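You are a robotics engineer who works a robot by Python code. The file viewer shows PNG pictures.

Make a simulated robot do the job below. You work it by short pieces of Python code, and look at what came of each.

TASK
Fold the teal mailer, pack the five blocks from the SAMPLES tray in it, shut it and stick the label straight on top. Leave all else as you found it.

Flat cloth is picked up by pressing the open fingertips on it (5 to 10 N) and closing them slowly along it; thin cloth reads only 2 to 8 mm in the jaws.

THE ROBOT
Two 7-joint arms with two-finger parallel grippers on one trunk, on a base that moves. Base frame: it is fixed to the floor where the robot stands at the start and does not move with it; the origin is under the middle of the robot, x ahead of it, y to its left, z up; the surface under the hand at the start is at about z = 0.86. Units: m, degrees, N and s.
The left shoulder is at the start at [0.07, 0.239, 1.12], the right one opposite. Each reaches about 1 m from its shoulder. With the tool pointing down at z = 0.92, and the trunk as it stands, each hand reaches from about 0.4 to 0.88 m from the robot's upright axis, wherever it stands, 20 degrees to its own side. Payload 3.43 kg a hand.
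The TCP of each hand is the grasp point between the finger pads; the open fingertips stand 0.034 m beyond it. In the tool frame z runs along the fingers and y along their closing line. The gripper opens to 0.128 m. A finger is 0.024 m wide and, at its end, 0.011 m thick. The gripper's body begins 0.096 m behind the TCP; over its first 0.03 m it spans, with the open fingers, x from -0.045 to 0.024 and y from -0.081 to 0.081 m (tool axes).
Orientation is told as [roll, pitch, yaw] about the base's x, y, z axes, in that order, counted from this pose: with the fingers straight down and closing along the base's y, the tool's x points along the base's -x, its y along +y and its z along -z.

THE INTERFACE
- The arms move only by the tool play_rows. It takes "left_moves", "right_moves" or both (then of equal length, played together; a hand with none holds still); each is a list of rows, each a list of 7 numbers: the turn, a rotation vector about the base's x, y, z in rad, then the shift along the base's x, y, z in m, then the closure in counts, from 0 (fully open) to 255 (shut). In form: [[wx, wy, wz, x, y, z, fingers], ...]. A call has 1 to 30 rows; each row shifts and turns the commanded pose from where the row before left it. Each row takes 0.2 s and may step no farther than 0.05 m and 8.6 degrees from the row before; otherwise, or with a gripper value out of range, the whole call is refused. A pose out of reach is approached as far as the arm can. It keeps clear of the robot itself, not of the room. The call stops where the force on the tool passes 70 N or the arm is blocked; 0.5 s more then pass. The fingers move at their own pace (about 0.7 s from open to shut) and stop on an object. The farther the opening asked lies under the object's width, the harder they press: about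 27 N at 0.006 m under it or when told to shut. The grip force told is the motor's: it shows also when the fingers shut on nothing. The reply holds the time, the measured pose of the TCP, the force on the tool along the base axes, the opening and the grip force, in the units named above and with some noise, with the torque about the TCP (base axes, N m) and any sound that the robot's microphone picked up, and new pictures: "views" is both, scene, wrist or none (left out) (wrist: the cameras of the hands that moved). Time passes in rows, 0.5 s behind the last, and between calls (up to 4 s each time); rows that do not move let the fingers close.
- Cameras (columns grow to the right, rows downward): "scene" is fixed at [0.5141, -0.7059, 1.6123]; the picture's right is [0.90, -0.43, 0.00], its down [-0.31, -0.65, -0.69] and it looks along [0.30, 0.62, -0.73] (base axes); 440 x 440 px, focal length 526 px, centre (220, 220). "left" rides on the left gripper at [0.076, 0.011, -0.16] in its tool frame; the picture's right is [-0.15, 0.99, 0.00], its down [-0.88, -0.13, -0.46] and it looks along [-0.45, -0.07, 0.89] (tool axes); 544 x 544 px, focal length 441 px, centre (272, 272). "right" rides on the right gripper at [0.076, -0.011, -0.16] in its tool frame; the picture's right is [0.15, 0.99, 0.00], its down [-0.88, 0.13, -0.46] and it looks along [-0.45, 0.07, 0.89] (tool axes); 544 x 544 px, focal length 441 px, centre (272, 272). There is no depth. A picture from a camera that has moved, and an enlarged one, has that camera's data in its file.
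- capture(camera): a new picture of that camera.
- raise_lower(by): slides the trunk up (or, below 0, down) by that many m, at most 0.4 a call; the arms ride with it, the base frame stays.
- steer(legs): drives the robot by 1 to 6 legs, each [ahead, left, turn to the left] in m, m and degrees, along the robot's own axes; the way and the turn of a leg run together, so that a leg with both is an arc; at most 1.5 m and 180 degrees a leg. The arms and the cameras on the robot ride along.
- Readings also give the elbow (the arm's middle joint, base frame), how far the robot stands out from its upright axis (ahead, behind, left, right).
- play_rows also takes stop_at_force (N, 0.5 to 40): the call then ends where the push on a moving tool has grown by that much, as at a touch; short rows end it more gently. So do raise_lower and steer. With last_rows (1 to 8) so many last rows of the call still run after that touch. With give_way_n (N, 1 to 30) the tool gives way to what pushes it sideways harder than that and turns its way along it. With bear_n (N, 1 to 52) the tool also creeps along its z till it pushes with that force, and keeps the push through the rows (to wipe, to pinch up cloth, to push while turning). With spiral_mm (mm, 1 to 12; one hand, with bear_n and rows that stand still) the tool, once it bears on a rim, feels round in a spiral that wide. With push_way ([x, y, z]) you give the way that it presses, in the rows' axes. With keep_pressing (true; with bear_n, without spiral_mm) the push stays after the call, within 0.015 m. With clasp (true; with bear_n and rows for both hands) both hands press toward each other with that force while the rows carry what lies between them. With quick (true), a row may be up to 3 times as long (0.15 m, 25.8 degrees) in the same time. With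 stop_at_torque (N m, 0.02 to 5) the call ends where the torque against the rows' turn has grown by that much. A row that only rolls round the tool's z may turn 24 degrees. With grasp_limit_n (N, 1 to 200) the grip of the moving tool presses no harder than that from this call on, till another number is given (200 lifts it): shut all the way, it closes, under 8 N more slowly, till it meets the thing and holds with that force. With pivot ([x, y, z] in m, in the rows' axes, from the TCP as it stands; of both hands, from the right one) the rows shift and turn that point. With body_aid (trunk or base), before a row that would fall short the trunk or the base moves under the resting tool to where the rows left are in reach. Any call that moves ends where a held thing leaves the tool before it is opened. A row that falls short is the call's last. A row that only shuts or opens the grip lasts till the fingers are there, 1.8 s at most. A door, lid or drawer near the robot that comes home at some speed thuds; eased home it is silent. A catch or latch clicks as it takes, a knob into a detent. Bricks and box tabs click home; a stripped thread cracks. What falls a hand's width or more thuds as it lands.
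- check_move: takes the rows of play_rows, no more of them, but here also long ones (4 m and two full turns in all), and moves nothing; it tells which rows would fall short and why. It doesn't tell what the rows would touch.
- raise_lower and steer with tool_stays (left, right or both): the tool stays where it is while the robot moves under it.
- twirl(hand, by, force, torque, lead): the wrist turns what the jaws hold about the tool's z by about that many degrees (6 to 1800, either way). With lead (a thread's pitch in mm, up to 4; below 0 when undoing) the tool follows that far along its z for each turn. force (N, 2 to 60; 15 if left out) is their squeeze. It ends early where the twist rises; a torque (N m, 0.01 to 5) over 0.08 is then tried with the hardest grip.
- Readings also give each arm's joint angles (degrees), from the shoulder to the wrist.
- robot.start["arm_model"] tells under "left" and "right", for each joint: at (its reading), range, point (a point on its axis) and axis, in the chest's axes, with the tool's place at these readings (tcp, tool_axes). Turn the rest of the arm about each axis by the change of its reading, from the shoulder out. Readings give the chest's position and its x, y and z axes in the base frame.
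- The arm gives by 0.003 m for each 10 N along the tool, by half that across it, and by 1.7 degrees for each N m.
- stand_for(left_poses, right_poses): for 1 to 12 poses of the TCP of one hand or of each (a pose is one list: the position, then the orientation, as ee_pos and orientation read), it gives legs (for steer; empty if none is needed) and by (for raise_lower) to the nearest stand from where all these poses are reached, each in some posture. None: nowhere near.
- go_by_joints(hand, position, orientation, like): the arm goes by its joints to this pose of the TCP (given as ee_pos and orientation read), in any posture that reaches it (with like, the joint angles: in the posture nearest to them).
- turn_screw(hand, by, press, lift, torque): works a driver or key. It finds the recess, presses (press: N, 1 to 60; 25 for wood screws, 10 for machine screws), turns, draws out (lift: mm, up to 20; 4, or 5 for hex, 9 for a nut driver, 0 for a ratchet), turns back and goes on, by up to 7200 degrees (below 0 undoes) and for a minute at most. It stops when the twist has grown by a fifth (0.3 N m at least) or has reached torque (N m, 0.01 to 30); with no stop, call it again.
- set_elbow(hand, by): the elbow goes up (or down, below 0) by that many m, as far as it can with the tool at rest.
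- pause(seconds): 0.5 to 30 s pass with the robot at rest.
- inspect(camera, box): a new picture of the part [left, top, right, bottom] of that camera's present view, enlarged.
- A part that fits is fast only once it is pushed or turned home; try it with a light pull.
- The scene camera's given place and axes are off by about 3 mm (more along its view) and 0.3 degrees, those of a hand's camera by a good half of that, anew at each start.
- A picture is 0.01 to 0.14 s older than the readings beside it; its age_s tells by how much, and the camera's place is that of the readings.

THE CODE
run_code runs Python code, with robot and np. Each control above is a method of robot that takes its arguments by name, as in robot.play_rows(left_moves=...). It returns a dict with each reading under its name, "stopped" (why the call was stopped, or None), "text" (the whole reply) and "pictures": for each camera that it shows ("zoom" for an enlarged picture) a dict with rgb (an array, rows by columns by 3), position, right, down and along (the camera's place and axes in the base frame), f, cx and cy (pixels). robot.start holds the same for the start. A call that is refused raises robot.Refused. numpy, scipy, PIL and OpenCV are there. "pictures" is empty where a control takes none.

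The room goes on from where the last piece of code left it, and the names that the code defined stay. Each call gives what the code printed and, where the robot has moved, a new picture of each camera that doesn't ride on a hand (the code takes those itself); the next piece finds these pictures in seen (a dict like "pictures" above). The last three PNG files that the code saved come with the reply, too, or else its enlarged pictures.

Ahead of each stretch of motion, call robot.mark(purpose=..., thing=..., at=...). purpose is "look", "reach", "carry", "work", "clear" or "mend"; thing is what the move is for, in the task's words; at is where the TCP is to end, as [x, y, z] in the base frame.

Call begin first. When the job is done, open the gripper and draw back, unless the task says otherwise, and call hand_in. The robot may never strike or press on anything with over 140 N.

Request:
begin()

```text
The code runs in /workdir/runs/start0.
clock: 0.0
left_ee_pos: [0.5784, 0.4121, 0.9928]
left_orientation: [0.1, 0.1, 0.0]
left_ft_force: [-0.3, 0.0, 0.0]
left_moment: [-0.01, 0.03, -0.02]
left_opening: 0.1281
left_grasp_force: 0.0
left_joint angles: [78.9, 57.5, -55.8, 100.6, 88.3, -115.2, 40.9]
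left_elbow: [0.3218, 0.5878, 1.0892]
right_ee_pos: [0.5156, -0.0728, 1.0991]
right_orientation: [0.0, 0.1, 0.0]
right_ft_force: [0.0, 0.6, 0.1]
right_moment: [0.02, 0.02, -0.01]
right_opening: 0.1278
right_grasp_force: 0.1
right_joint angles: [108.8, 25.5, -80.0, 105.6, -68.5, 102.2, -96.1]
right_elbow: [0.4479, -0.3948, 1.2559]
trunk travel left (down, up): [-0.6, 0.34]
robot x, y, heading: [0.0026, 0.0022, 0.1]
stands out: [0.636, 0.299, 0.672, 0.463]
chest position: [0.0033, 0.0012, 1.1193]
chest axes: [[1.0, 0.0, -0.0041], [0.0, 1.0, -0.0012], [0.0041, 0.0012, 1.0]]
at 0 s; pictures: scene
```

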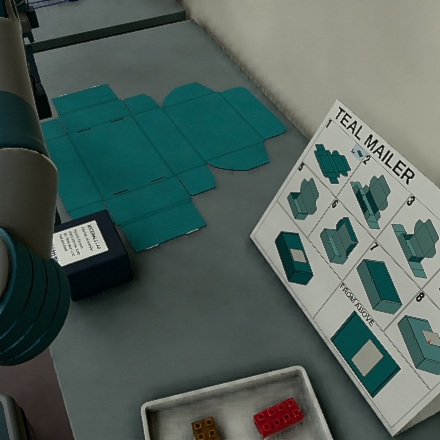

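```python
from PIL import Image
import json
def save(p,name,scale=1):
    im=Image.fromarray(np.asarray(p['rgb']).astype(np.uint8))
    if scale!=1: im=im.resize((int(im.width*scale),int(im.height*scale)),Image.LANCZOS)
    im.save(name)
print(robot.start.keys())
print(robot.start['arm_model'])
P={}
for c in ['left','right','scene']:
    r=robot.capture(camera=c)
    p=r['pictures'][c]; P[c]=p
    print(c,{k:v for k,v in p.items() if k!='rgb'})
    save(p,c+'0.png',2)
```

```text
dict_keys(['stopped', 'text', 'clock', 'left_ee_pos', 'left_orientation', 'left_ft_force', 'left_moment', 'left_opening', 'left_grasp_force', 'left_joint angles', 'left_elbow', 'right_ee_pos', 'right_orientation', 'right_ft_force', 'right_moment', 'right_opening', 'right_grasp_force', 'right_joint angles', 'right_elbow', 'trunk travel left (down, up)', 'robot x, y, heading', 'stands out', 'chest position', 'chest axes', 'pictures', 'arm_model'])
{'left': {'at': [78.87, 57.55, -55.84, 100.65, 88.28, -115.23, 40.9], 'range': [[-66.0, 170.0], [-23.0, 147.0], [-147.0, 147.0], [2.0, 144.0], [-164.0, 164.0], [-115.0, 115.0], [-172.0, 172.0]], 'point': [[0.0654, 0.162, 0.0008], [0.0654, 0.2381, 0.0009], [0.1331, 0.3466, -0.012], [0.317, 0.5852, -0.0285], [0.412, 0.5457, 0.0172], [0.5678, 0.41, 0.1156], [0.5682, 0.4101, 0.0606]], 'axis': [[0.0, -1.0, -0.0012], [0.189, -0.0011, 0.982], [-0.5269, -0.844, 0.1005], [0.3088, -0.3002, -0.9025], [-0.6808, 0.5928, -0.4302], [-0.6546, -0.7559, -0.0057], [-0.0071, -0.0015, 1.0]], 'slides': [False, False, False, False, False, False, False], 'tcp': [0.5695, 0.4104, -0.1204], 'tool_axes': [[-1.0, -0.0001, -0.0071], [-0.0002, 1.0, 0.0015], [0.0071, 0.0015, -1.0]]}, 'right': {'at': [108.84, 25.52, -80.0, 105.59, -68.46, 102.2, -96.11], 'range': [[-66.0, 170.0], [-23.0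, 147.0], [-147.0, 147.0], [2.0, 144.0], [-164.0, 164.0], [-115.0, 115.0], [-172.0, 172.0]], 'point': [[0.0654, -0.1646, 0.0004], [0.0654, -0.2407, 0.0004], [0.175, -0.2962, 0.0382], [0.442, -0.3965, 0.1364], [0.4829, -0.2976, 0.1713], [0.5063, -0.0752, 0.2201], [0.5067, -0.0751, 0.1651]], 'axis': [[0.0, -1.0, -0.0012], [0.3268, 0.0011, -0.9451], [0.8529, -0.4312, 0.2944], [-0.3925, -0.1577, 0.9061], [0.1025, 0.9716, 0.2135], [-0.9943, 0.1064, -0.007], [0.0072, 0.0013, -1.0]], 'slides': [False, False, False, False, False, False, False], 'tcp': [0.508, -0.0749, -0.0159], 'tool_axes': [[-1.0, 0.0001, -0.0072], [0.0001, 1.0, 0.0013], [0.0072, 0.0013, -1.0]]}}
left {'position': array([0.5032, 0.4234, 1.1538]), 'right': array([ 0.1468,  0.9891, -0.001 ]), 'down': array([ 0.8811, -0.1302,  0.4547]), 'along': array([ 0.4497, -0.0676, -0.8907]), 'f': 440.6, 'cx': 272.0, 'cy': 272.0, 'age_s': 0.031}
right {'position': array([ 0.4428, -0.0831,  1.2572]), 'right': array([-1.457e-01,  9.893e-01,  3.000e-04]), 'down': array([0.8815, 0.1298, 0.4541]), 'along': array([ 0.4492,  0.0664, -0.8909]), 'f': 440.6, 'cx': 272.0, 'cy': 272.0, 'age_s': 0.042}
scene {'position': array([ 0.5141, -0.7059,  1.6123]), 'right': array([ 0.9016, -0.4326,  0.    ]), 'down': array([-0.314 , -0.6543, -0.688 ]), 'along': array([ 0.2976,  0.6203, -0.7257]), 'f': 525.6, 'cx': 220.0, 'cy': 220.0, 'age_s': 0.041}
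at 0 s; pictures: left0.png, right0.png, scene0.png
```

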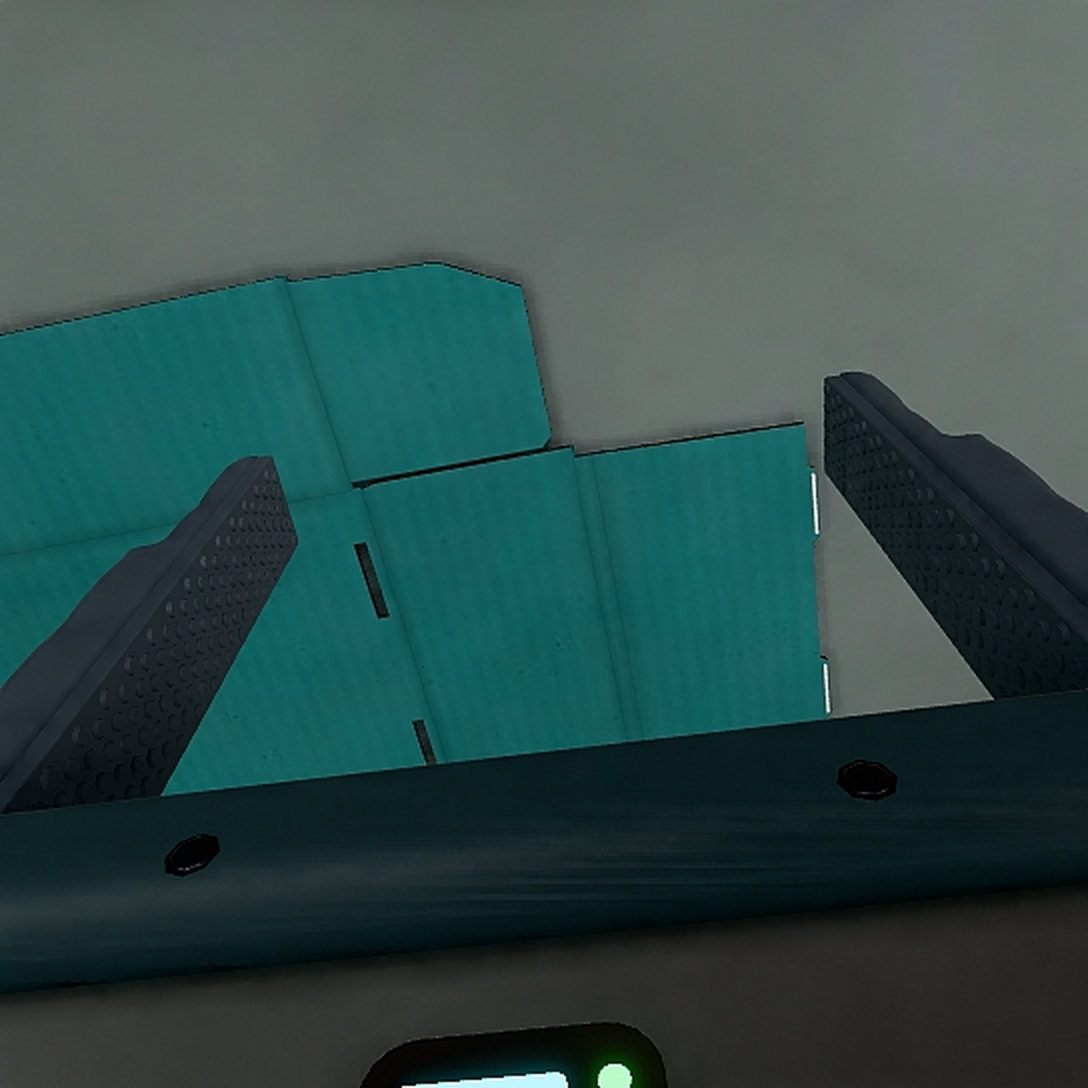

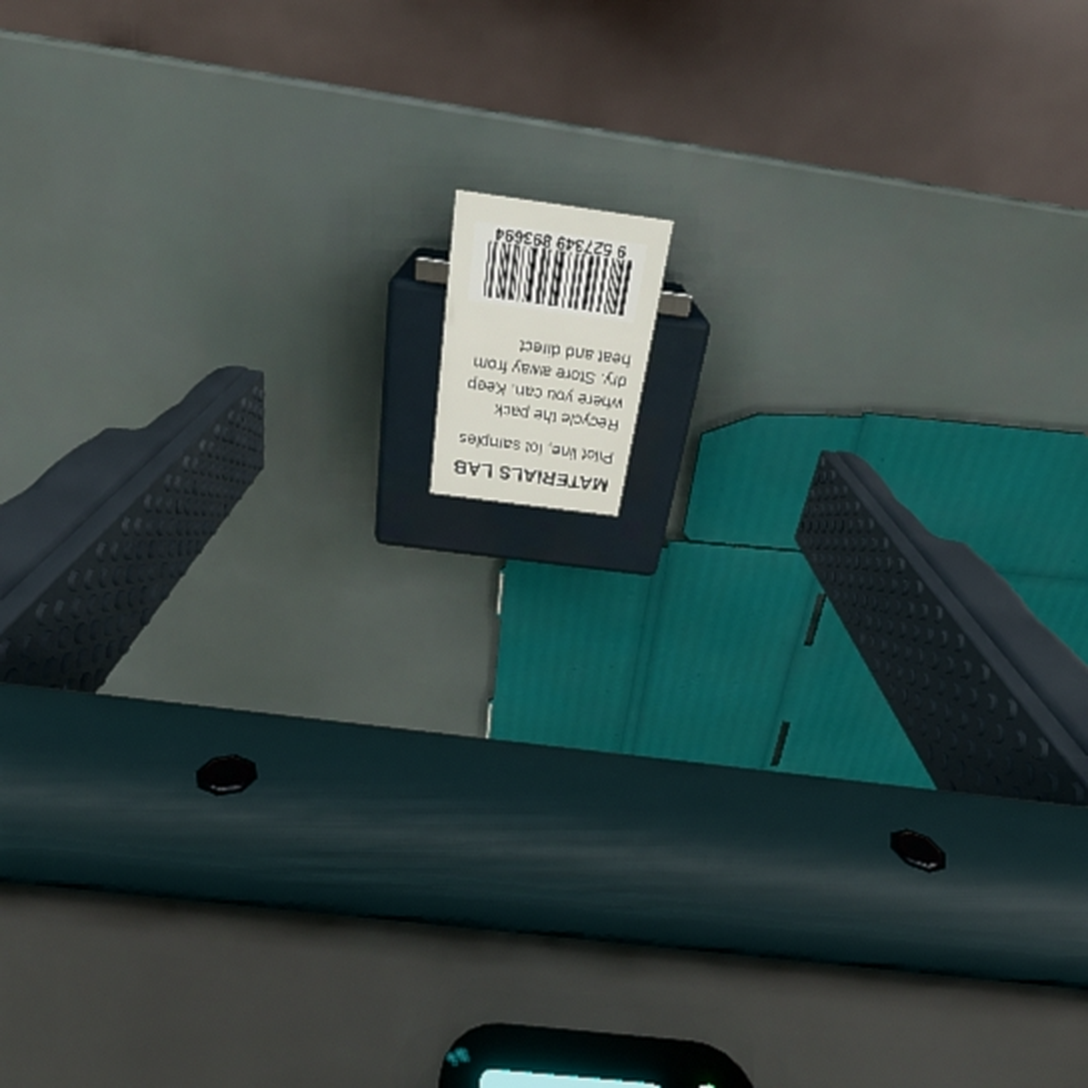

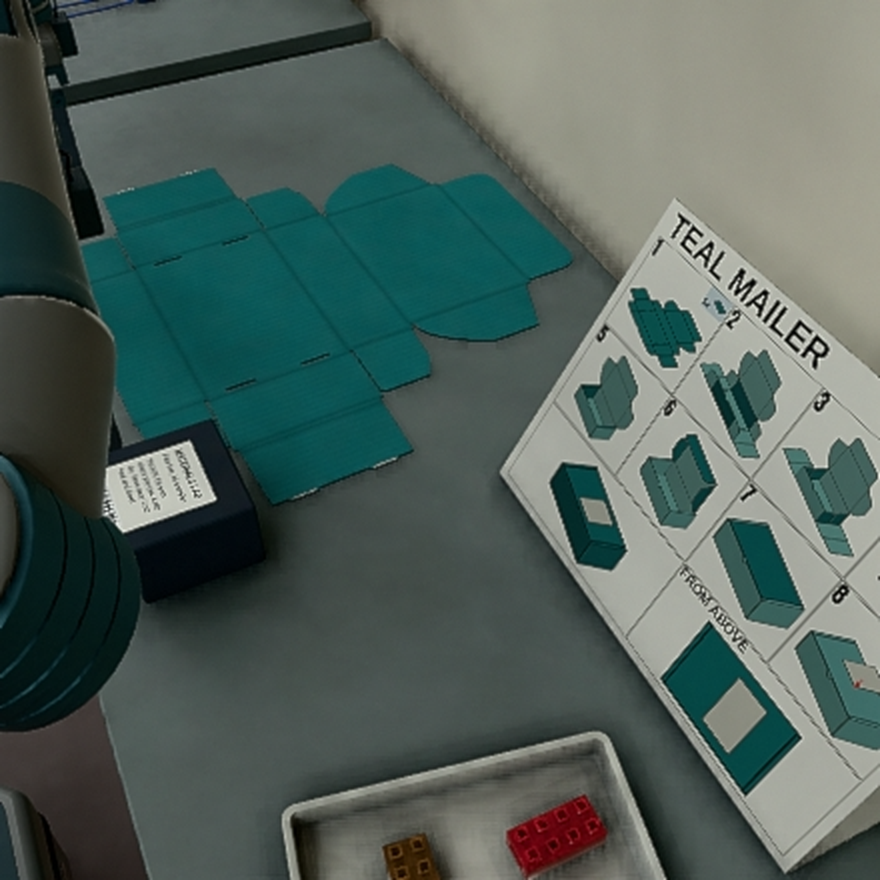

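```python
def zoom(cam,box,name):
    r=robot.inspect(camera=cam,box=box)
    p=r['pictures']['zoom']; save(p,name); return p
z=zoom('scene',[270,110,400,240],'z1.png'); print(z['rgb'].shape,{k:v for k,v in z.items() if k!='rgb'})
z=zoom('scene',[330,150,440,260],'z2.png')
z=zoom('scene',[310,240,440,370],'z3.png')
```

```text
(440, 440, 3) {'position': array([ 0.5141, -0.7059,  1.6123]), 'right': array([ 0.9016, -0.4326,  0.    ]), 'down': array([-0.314 , -0.6543, -0.688 ]), 'along': array([ 0.2976,  0.6203, -0.7257]), 'f': 1779.1, 'cx': -169.2, 'cy': 372.3, 'age_s': 0.041}
at 0 s; pictures: z1.png, z2.png, z3.png
```

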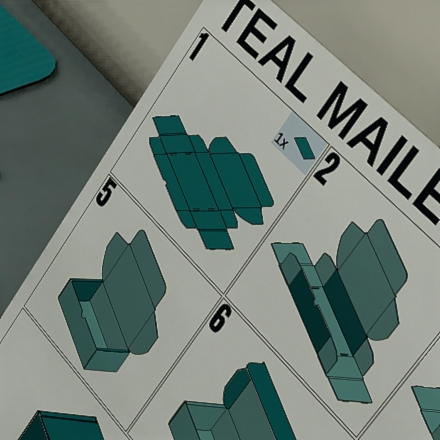

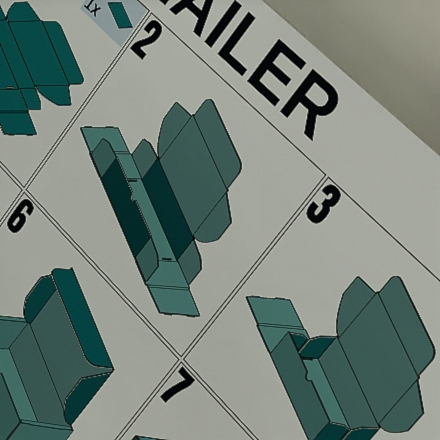

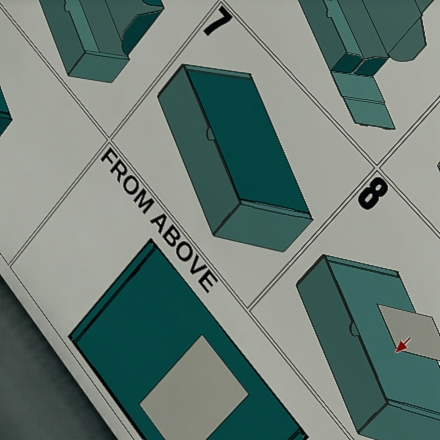

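```python
import cv2
def mosaic(cam,box,S=6,N=440):
    # returns picture dict with intrinsics at S x
    l,t,r_,b=box
    step=N//S  # px of the source
    W=int((r_-l)*S);H=int((b-t)*S)
    out=np.zeros((H,W,3),np.uint8)
    base=robot.capture(camera=cam)['pictures'][cam]
    f=base['f']*S; cx=(base['cx']-l)*S; cy=(base['cy']-t)*S
    full=base['rgb'].shape[0]
    for y in range(t,b,step-2):
        for x in range(l,r_,step-2):
            x0=min(x,full-step);y0=min(y,full-step)
            z=robot.inspect(camera=cam,box=[x0,y0,x0+step,y0+step])['pictures']['zoom']
            k=f/z['f']
            M=np.array([[k,0,cx-k*z['cx']+0.5*k-0.5],[0,k,cy-k*z['cy']+0.5*k-0.5]])
            w=cv2.warpAffine(np.asarray(z['rgb']).astype(np.uint8),M,(W,H),flags=cv2.INTER_LINEAR)
            m=cv2.warpAffine(np.full(z['rgb'].shape[:2],255,np.uint8),M,(W,H),flags=cv2.INTER_LINEAR)==255
            out[m]=w[m]
    d=dict(base);d.update(rgb=out,f=f,cx=cx,cy=cy)
    return d
SC=mosaic('scene',[0,0,440,440],S=5)
save(SC,'sc.png',0.6)
k=5/2
src=np.float32([[676,198],[500,472],[786,872],[880,378]])*k
# use 3 corners + vanishing estimate
print(SC['rgb'].shape)
Image.fromarray(SC['rgb'][450:2200,1230:2200]).rotate(45,expand=True,resample=Image.BICUBIC).resize((1400,1400)).save('card.png')
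```

```text
(2200, 2200, 3)
at 0 s; pictures: sc.png, card.png
```

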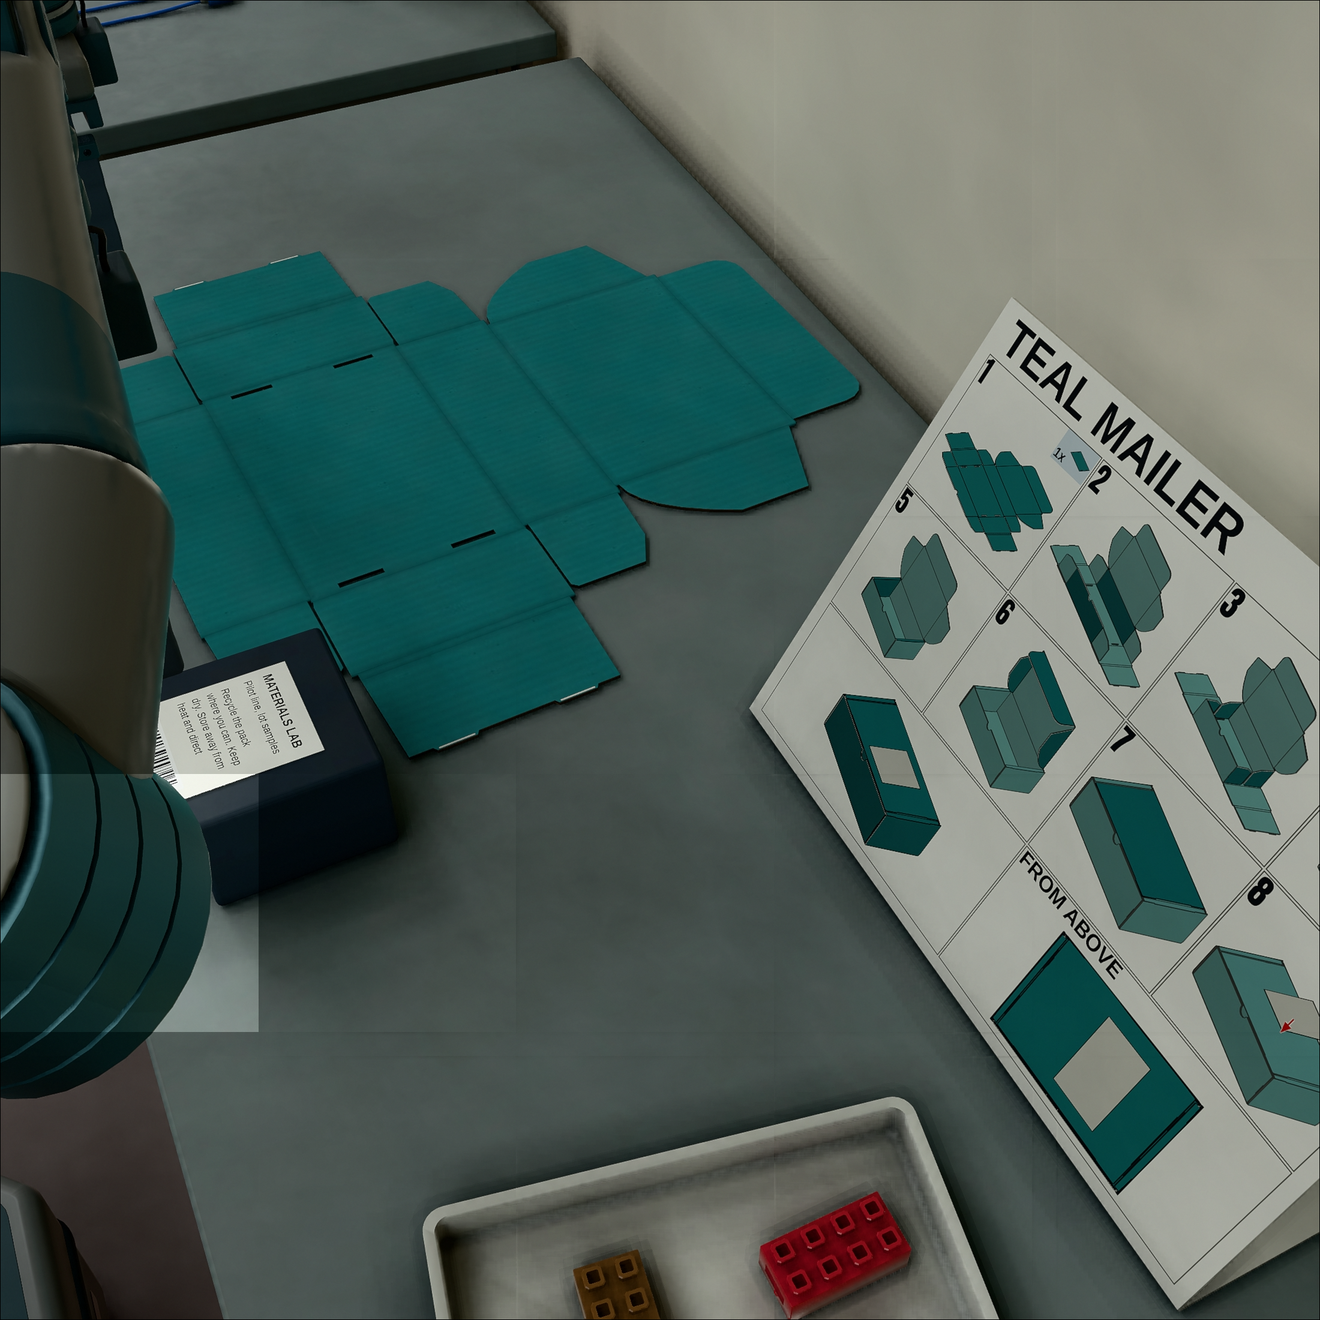

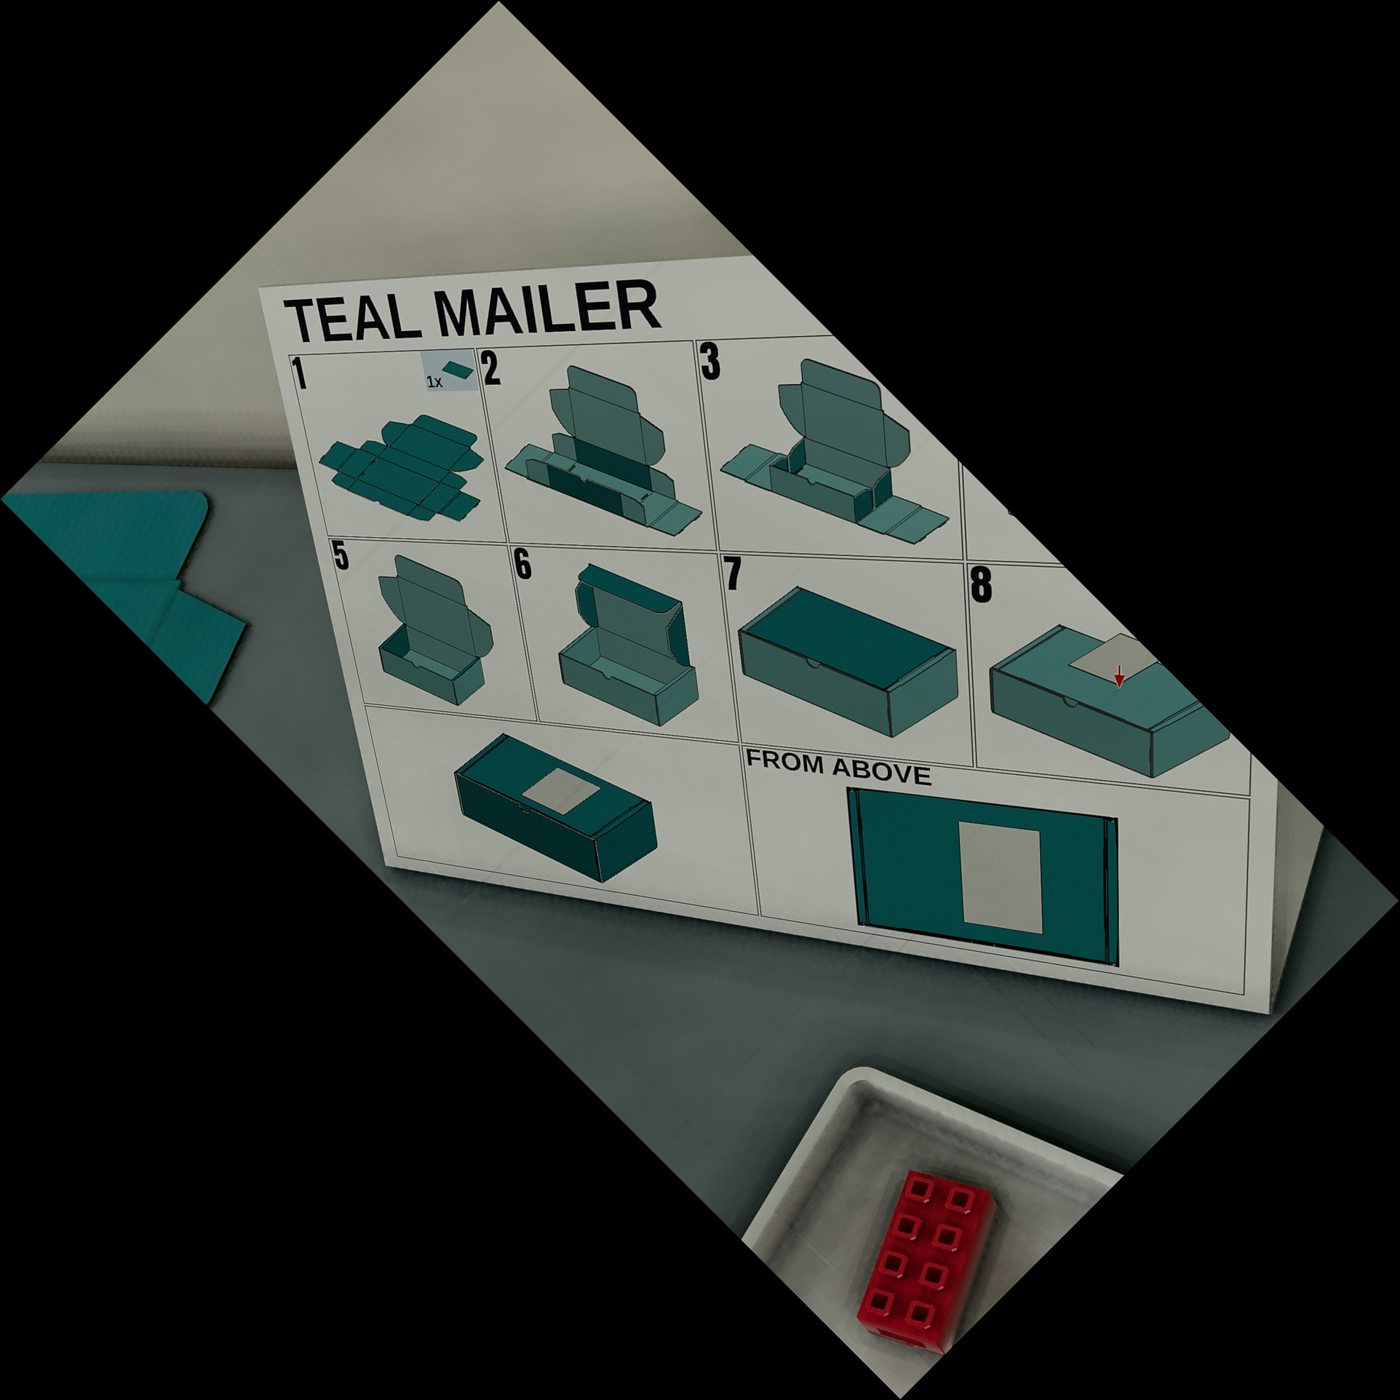

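```python
def ray(p,u,v):
    d=p['along']+p['right']*(u-p['cx'])/p['f']+p['down']*(v-p['cy'])/p['f']
    return np.array(p['position']),d/np.linalg.norm(d)
def onz(p,u,v,z):
    o,d=ray(p,u,v); return o+d*(z-o[2])/d[2]
def proj(p,X):
    X=np.asarray(X,float)-p['position']
    return np.stack([p['cx']+p['f']*(X@p['right'])/(X@p['along']),p['cy']+p['f']*(X@p['down'])/(X@p['along'])],-1)
def tri(*obs):
    A=np.zeros((3,3));b=np.zeros(3);R=[]
    for p,u,v in obs:
        o,d=ray(p,u,v);M=np.eye(3)-np.outer(d,d);A+=M;b+=M@o;R.append((M,o))
    X=np.linalg.solve(A,b)
    return X,[round(float(np.linalg.norm(M@(X-o))),4) for M,o in R]
from PIL import ImageDraw
def ortho(p,z,xr,yr,res=0.0005,name=None,grid=0.05,gain=1.0):
    # image: up = +x, left = +y
    xs=np.arange(xr[1],xr[0],-res);ys=np.arange(yr[1],yr[0],-res)
    X,Y=np.meshgrid(xs,ys,indexing='ij')
    uv=proj(p,np.stack([X,Y,np.full_like(X,z)],-1))
    im=cv2.remap(np.asarray(p['rgb']).astype(np.uint8),(uv[...,0]-0.5).astype(np.float32),(uv[...,1]-0.5).astype(np.float32),cv2.INTER_CUBIC)
    im=np.clip(im.astype(float)*gain,0,255).astype(np.uint8)
    I=Image.fromarray(im);D=ImageDraw.Draw(I)
    if grid:
        for x in np.arange(np.ceil(xr[0]/grid)*grid,xr[1],grid):
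            r=(xr[1]-x)/res;D.text((2,r-5),'%.2f'%x,fill='yellow')
            for y in np.arange(np.ceil(yr[0]/grid)*grid,yr[1],grid):
                c=(yr[1]-y)/res;D.line([c-3,r,c+3,r],fill='yellow');D.line([c,r-3,c,r+3],fill='yellow')
        for y in np.arange(np.ceil(yr[0]/grid)*grid,yr[1],grid):
            c=(yr[1]-y)/res;D.text((c-10,2),'%.2f'%y,fill='yellow')
    if name:I.save(name)
    return I
L0=mosaic('left',[0,60,544,420],S=3,N=544)
R0=mosaic('right',[0,0,544,420],S=3,N=544)
s=2200/1320
# corners
print(tri((P['left'],803/2,422/2),(SC,154*s,296*s)))
print(tri((P['left'],361/2,543/2),(SC,232*s,397*s)))
print(tri((P['left'],384/2,617/2),(SC,271*s,387*s)))
print(tri((P['right'],821/2,594/2),(SC,339*s,584*s)))
print(tri((P['right'],809/2,645/2),(SC,383*s,570*s)))
print(tri((P['right'],786/2,722/2),(SC,452*s,545*s)))
print('label',tri((P['right'],430/2,493/2),(SC,324*s,751*s)),tri((P['right'],618/2,516/2),(SC,285*s,661*s)))
ortho(SC,0.863,[0.4,1.1],[-0.2,0.6],0.0006,'o1.png',gain=1.6)
ortho(L0,0.863,[0.45,0.7],[0.2,0.55],0.0003,'o2.png',gain=1.3)
ortho(R0,0.863,[0.38,0.7],[-0.2,0.25],0.0004,'o3.png',gain=1.3)
```

```text
(array([0.61903999, 0.49783202, 0.86154085]), [0.0021, 0.0021])
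(array([0.64202662, 0.33392603, 0.86141811]), [0.0015, 0.0015])
(array([0.67414068, 0.33479419, 0.86079466]), [0.0005, 0.0005])
(array([0.6524297 , 0.09430926, 0.86136465]), [0.0021, 0.0021])
(array([0.68533479, 0.09814994, 0.85835938]), [0.0017, 0.0017])
(array([0.73701549, 0.09952652, 0.85982005]), [0.002, 0.002])
label (array([ 0.59101932, -0.10734303,  0.93279342]), [0.0007, 0.0007]) (array([ 0.5906411 , -0.03050219,  0.9327867 ]), [0.0013, 0.0013])
at 0 s; pictures: o1.png, o2.png, o3.png
```

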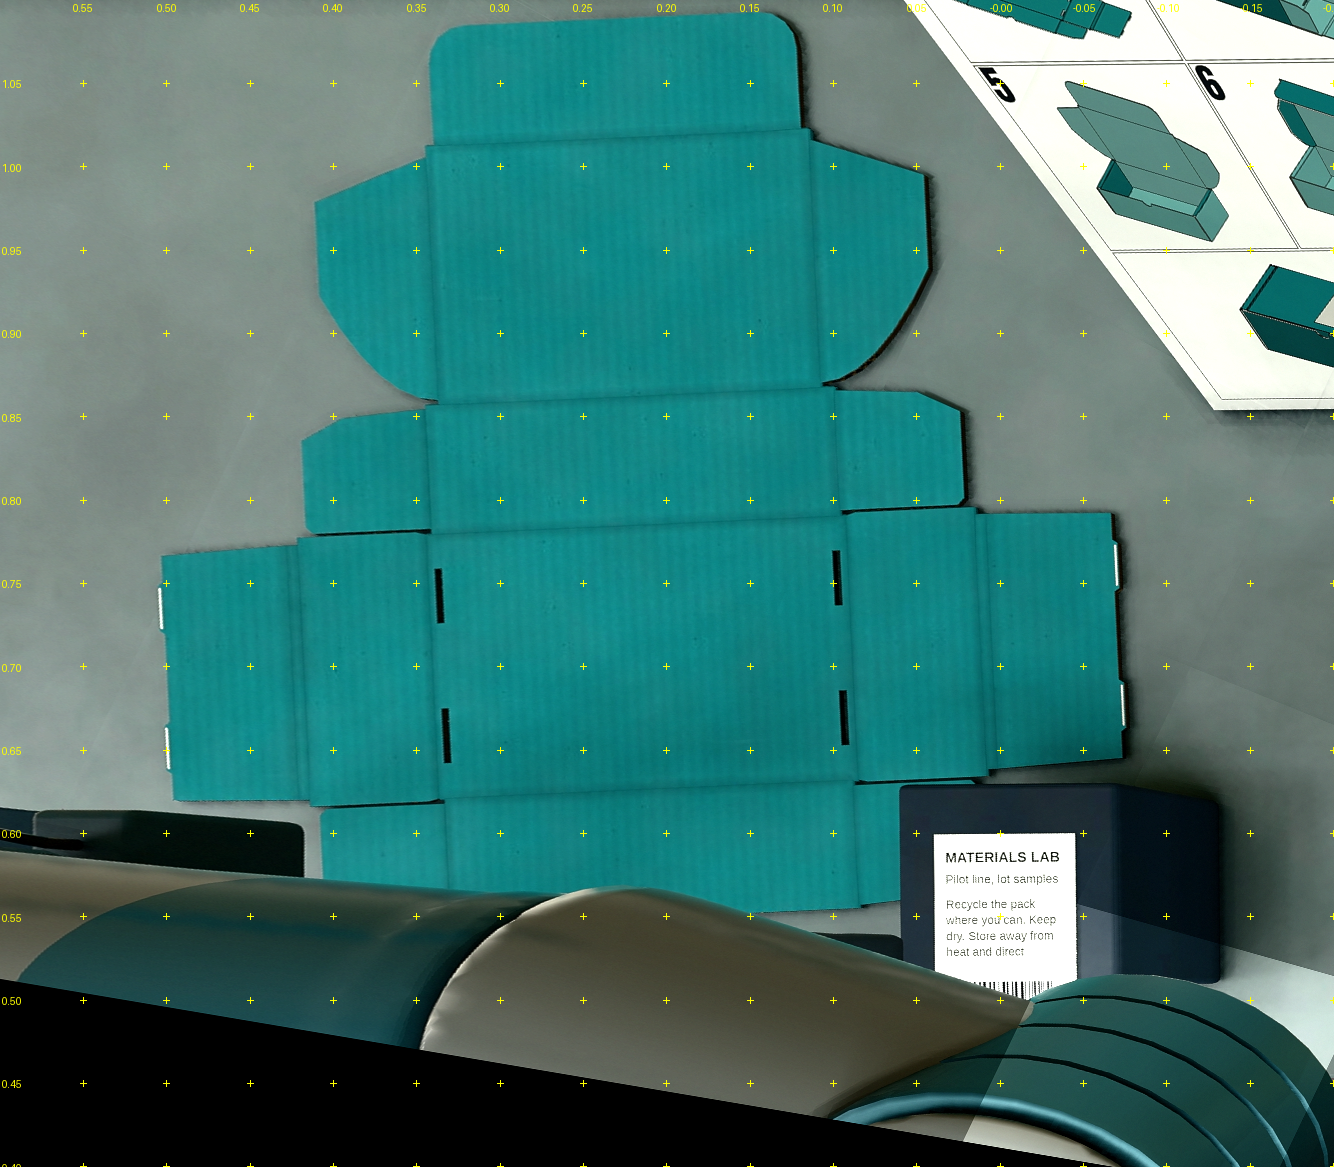

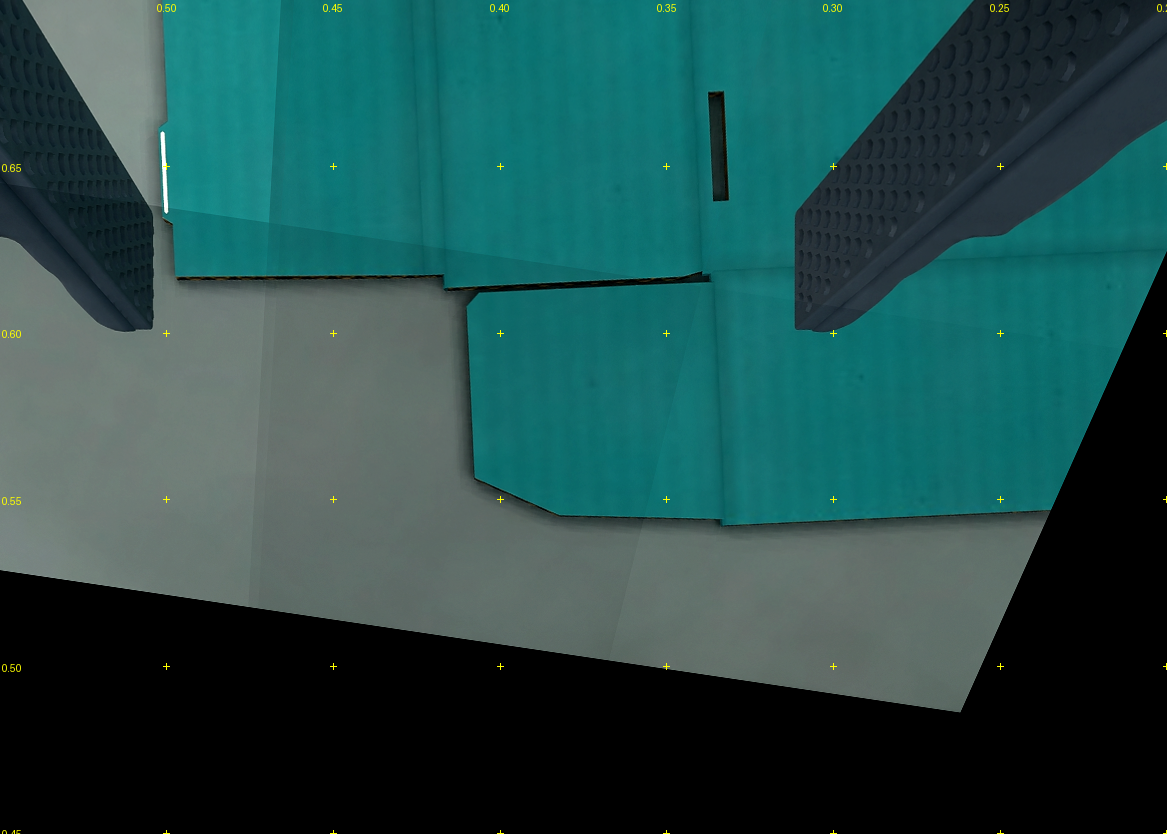

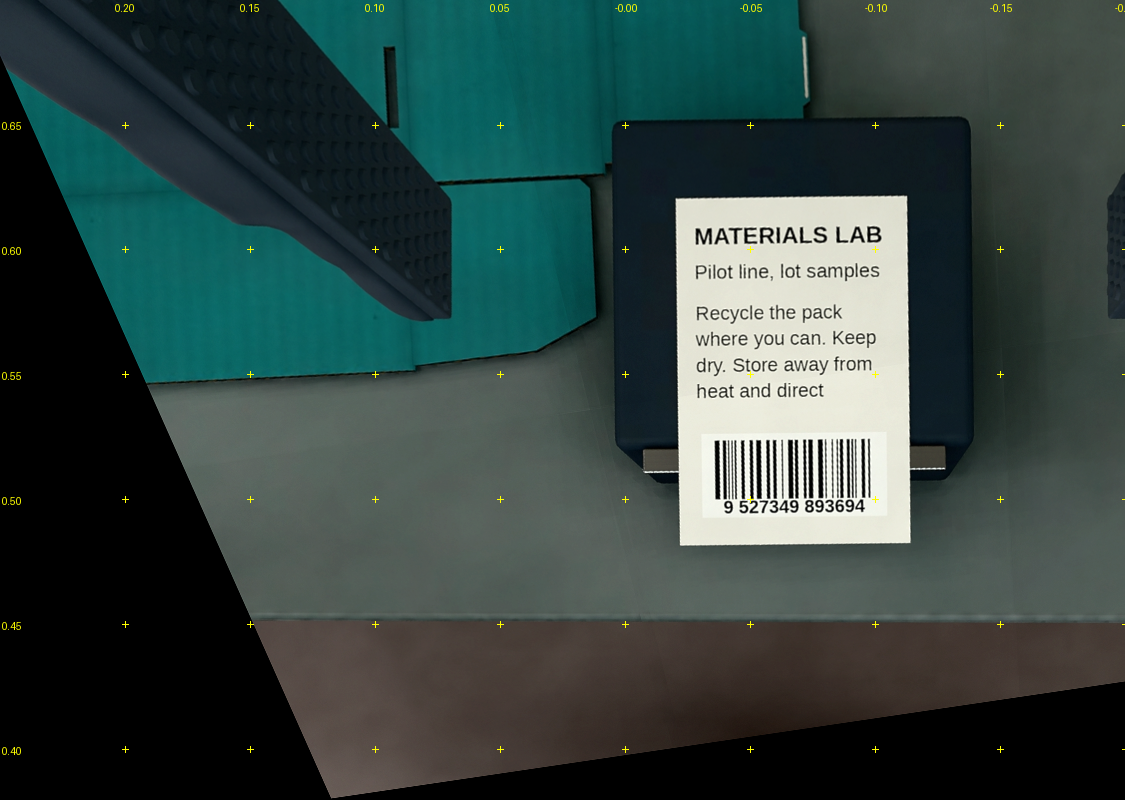

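```python
def zz(cam,box,name,scale=1.5):
    p=robot.inspect(camera=cam,box=box)['pictures']['zoom']
    a=np.asarray(p['rgb']).astype(float)
    a=255*(a/255)**0.7
    Image.fromarray(a.astype(np.uint8)).resize((int(a.shape[1]*scale),int(a.shape[0]*scale)),Image.LANCZOS).save(name)
    return p
z=zz('left',[380,170,500,290],'z1.png')
z=zz('left',[160,190,310,340],'z2.png')
z=zz('scene',[150,120,300,270],'z3.png',2)
```

```text
at 0 s; pictures: z1.png, z2.png, z3.png
```

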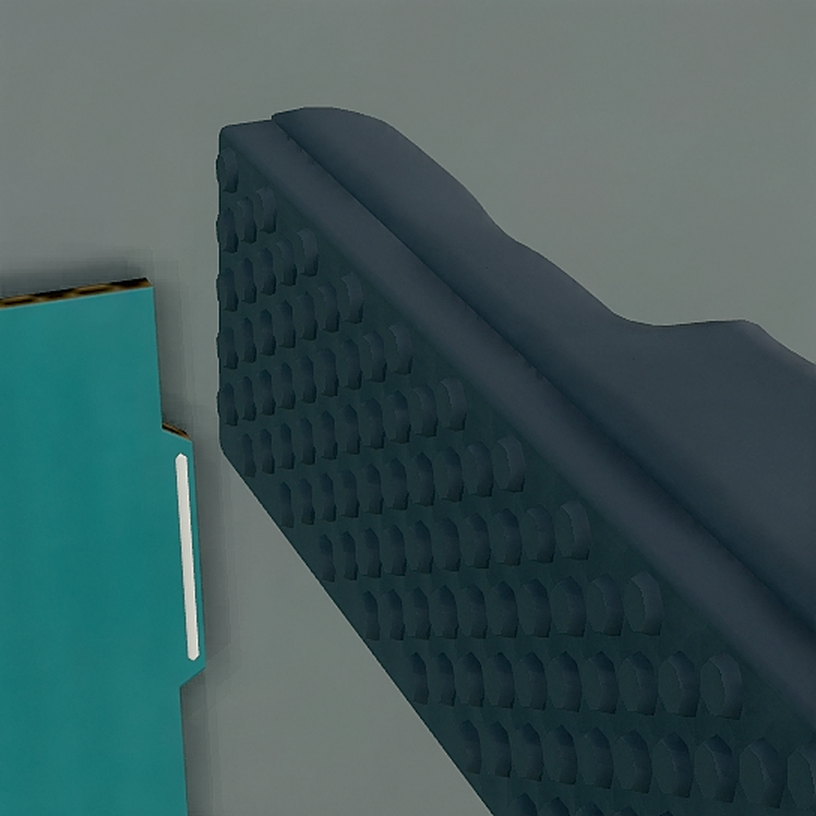

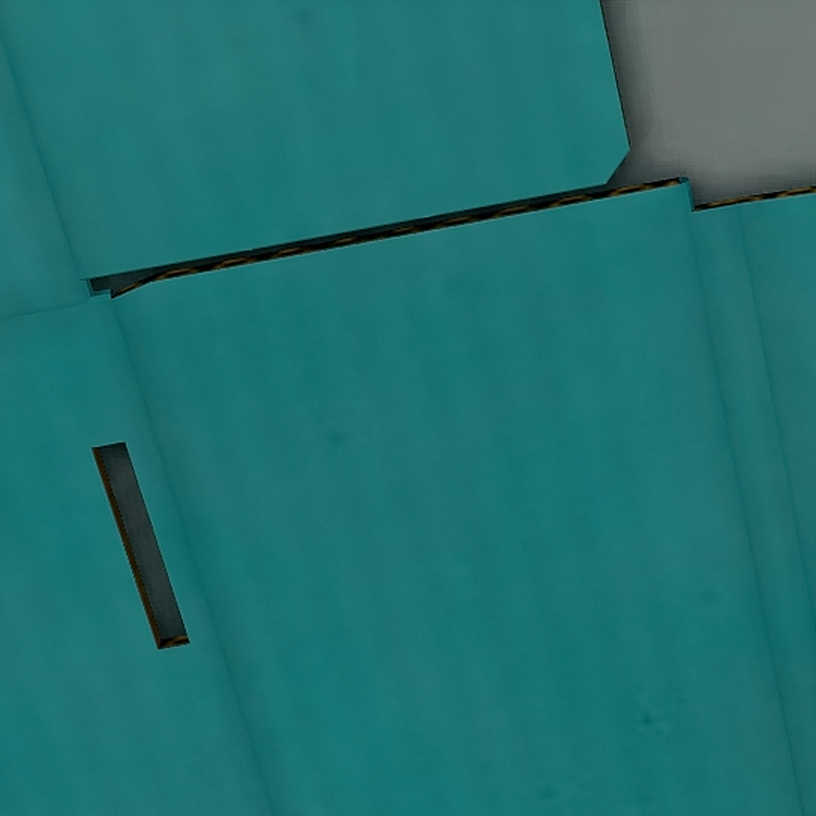

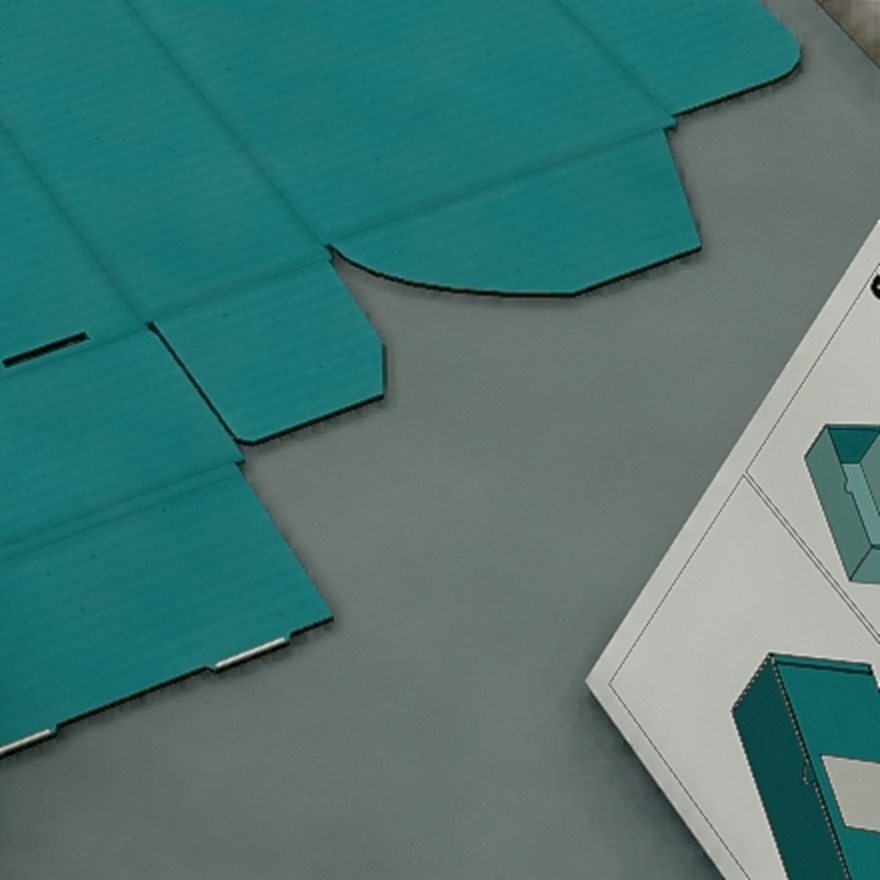

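```python
from scipy.spatial.transform import Rotation as Rot
R0t=np.diag([-1.,1,-1])
def ori2R(o): return Rot.from_euler('xyz',o,degrees=True).as_matrix()@R0t
def R2ori(R): return Rot.from_matrix(R@R0t.T).as_euler('xyz',degrees=True)
def plane(p,O,e1,e2,r1,r2,res,name=None,grid=0.01,gamma=0.7,gain=1.0):
    # image columns along e1, rows along e2
    a=np.arange(r1[0],r1[1],res);b=np.arange(r2[0],r2[1],res)
    A,B=np.meshgrid(a,b)
    X=np.asarray(O)+A[...,None]*np.asarray(e1)+B[...,None]*np.asarray(e2)
    uv=proj(p,X)
    im=cv2.remap(np.asarray(p['rgb']).astype(np.uint8),(uv[...,0]-0.5).astype(np.float32),(uv[...,1]-0.5).astype(np.float32),cv2.INTER_CUBIC)
    im=np.clip(255*(im/255.)**gamma*gain,0,255).astype(np.uint8)
    I=Image.fromarray(im);D=ImageDraw.Draw(I)
    if grid:
        for x in np.arange(np.ceil(r1[0]/grid)*grid,r1[1],grid):
            c=(x-r1[0])/res;D.text((c-10,2),'%.0f'%(x*1000),fill='yellow')
            for y in np.arange(np.ceil(r2[0]/grid)*grid,r2[1],grid):
                r=(y-r2[0])/res;D.line([c-2,r,c+2,r],fill='yellow');D.line([c,r-2,c,r+2],fill='yellow')
        for y in np.arange(np.ceil(r2[0]/grid)*grid,r2[1],grid):
            r=(y-r2[0])/res;D.text((2,r-5),'%.0f'%(y*1000),fill='yellow')
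    if name:I.save(name)
    return I
st=robot.start
RL=ori2R(st['left_orientation']);pL=np.array(st['left_ee_pos'])
plane(L0,pL+RL[:,0]*0.012,RL[:,1],RL[:,2],[-0.11,0.11],[-0.1,0.05],0.0002,'z1.png')
# rectified card
s=2200/1320
cA=np.array([1013,298])*s;cB=np.array([750,709])*s;cC=np.array([1180,1308])*s
pB=onz(SC,*cB,0.859);pC=onz(SC,*cC,0.859);print(pB,pC)
e1=(pC-pB)/np.linalg.norm(pC-pB)
o,d=ray(SC,*cA);t=((pB-o)@e1)/(d@e1);pA=o+d*t;print(pA)
e2=(pB-pA)/np.linalg.norm(pB-pA)
plane(SC,pA,e1,e2,[0,np.linalg.norm(pC-pB)],[0,np.linalg.norm(pB-pA)],0.00028,'card.png',grid=0)
print('dispenser',onz(R0,376*1.5,541*1.5,0.9325),onz(R0,655*1.5,574*1.5,0.9325),onz(R0,388*1.5,283*1.5,0.9325),onz(R0,709*1.5,322*1.5,0.9325))
print('label',[onz(R0,u*1.5,v*1.5,0.9328).round(4) for u,v in [(430,493),(618,516),(673,220),(456,190)]])
print('table',[onz(SC,u*s,v*s,0.859).round(3) for u,v in [(580,58),(103,160),(920,420),(150,1045),(222,1318)]])
print('tray',[onz(SC,u*s,v*s,0.885).round(3) for u,v in [(425,1215),(905,1098),(995,1318)]])
```

```text
[ 0.8562284  -0.12583495  0.859     ] [ 0.86211792 -0.54996769  0.859     ]
[ 1.00800755 -0.12372734  1.12165929]
dispenser [ 0.61523658 -0.12772147  0.9325    ] [ 0.61373886 -0.01060994  0.9325    ] [ 0.51053096 -0.1297039   0.9325    ] [ 0.50735042 -0.01238085  0.9325    ]
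label [array([ 0.5903, -0.1075,  0.9328]), array([ 0.5893, -0.031 ,  0.9328]), array([ 0.4746, -0.033 ,  0.9328]), array([ 0.4759, -0.1087,  0.9328])]
table [array([1.119, 0.745, 0.859]), array([0.631, 0.75 , 0.859]), array([1.113, 0.081, 0.859]), array([ 0.455, -0.2  ,  0.859]), array([ 0.452, -0.358,  0.859])]
tray [array([ 0.554, -0.364,  0.885]), array([ 0.792, -0.411,  0.885]), array([ 0.771, -0.523,  0.885])]
at 0 s; pictures: z1.png, card.png
```

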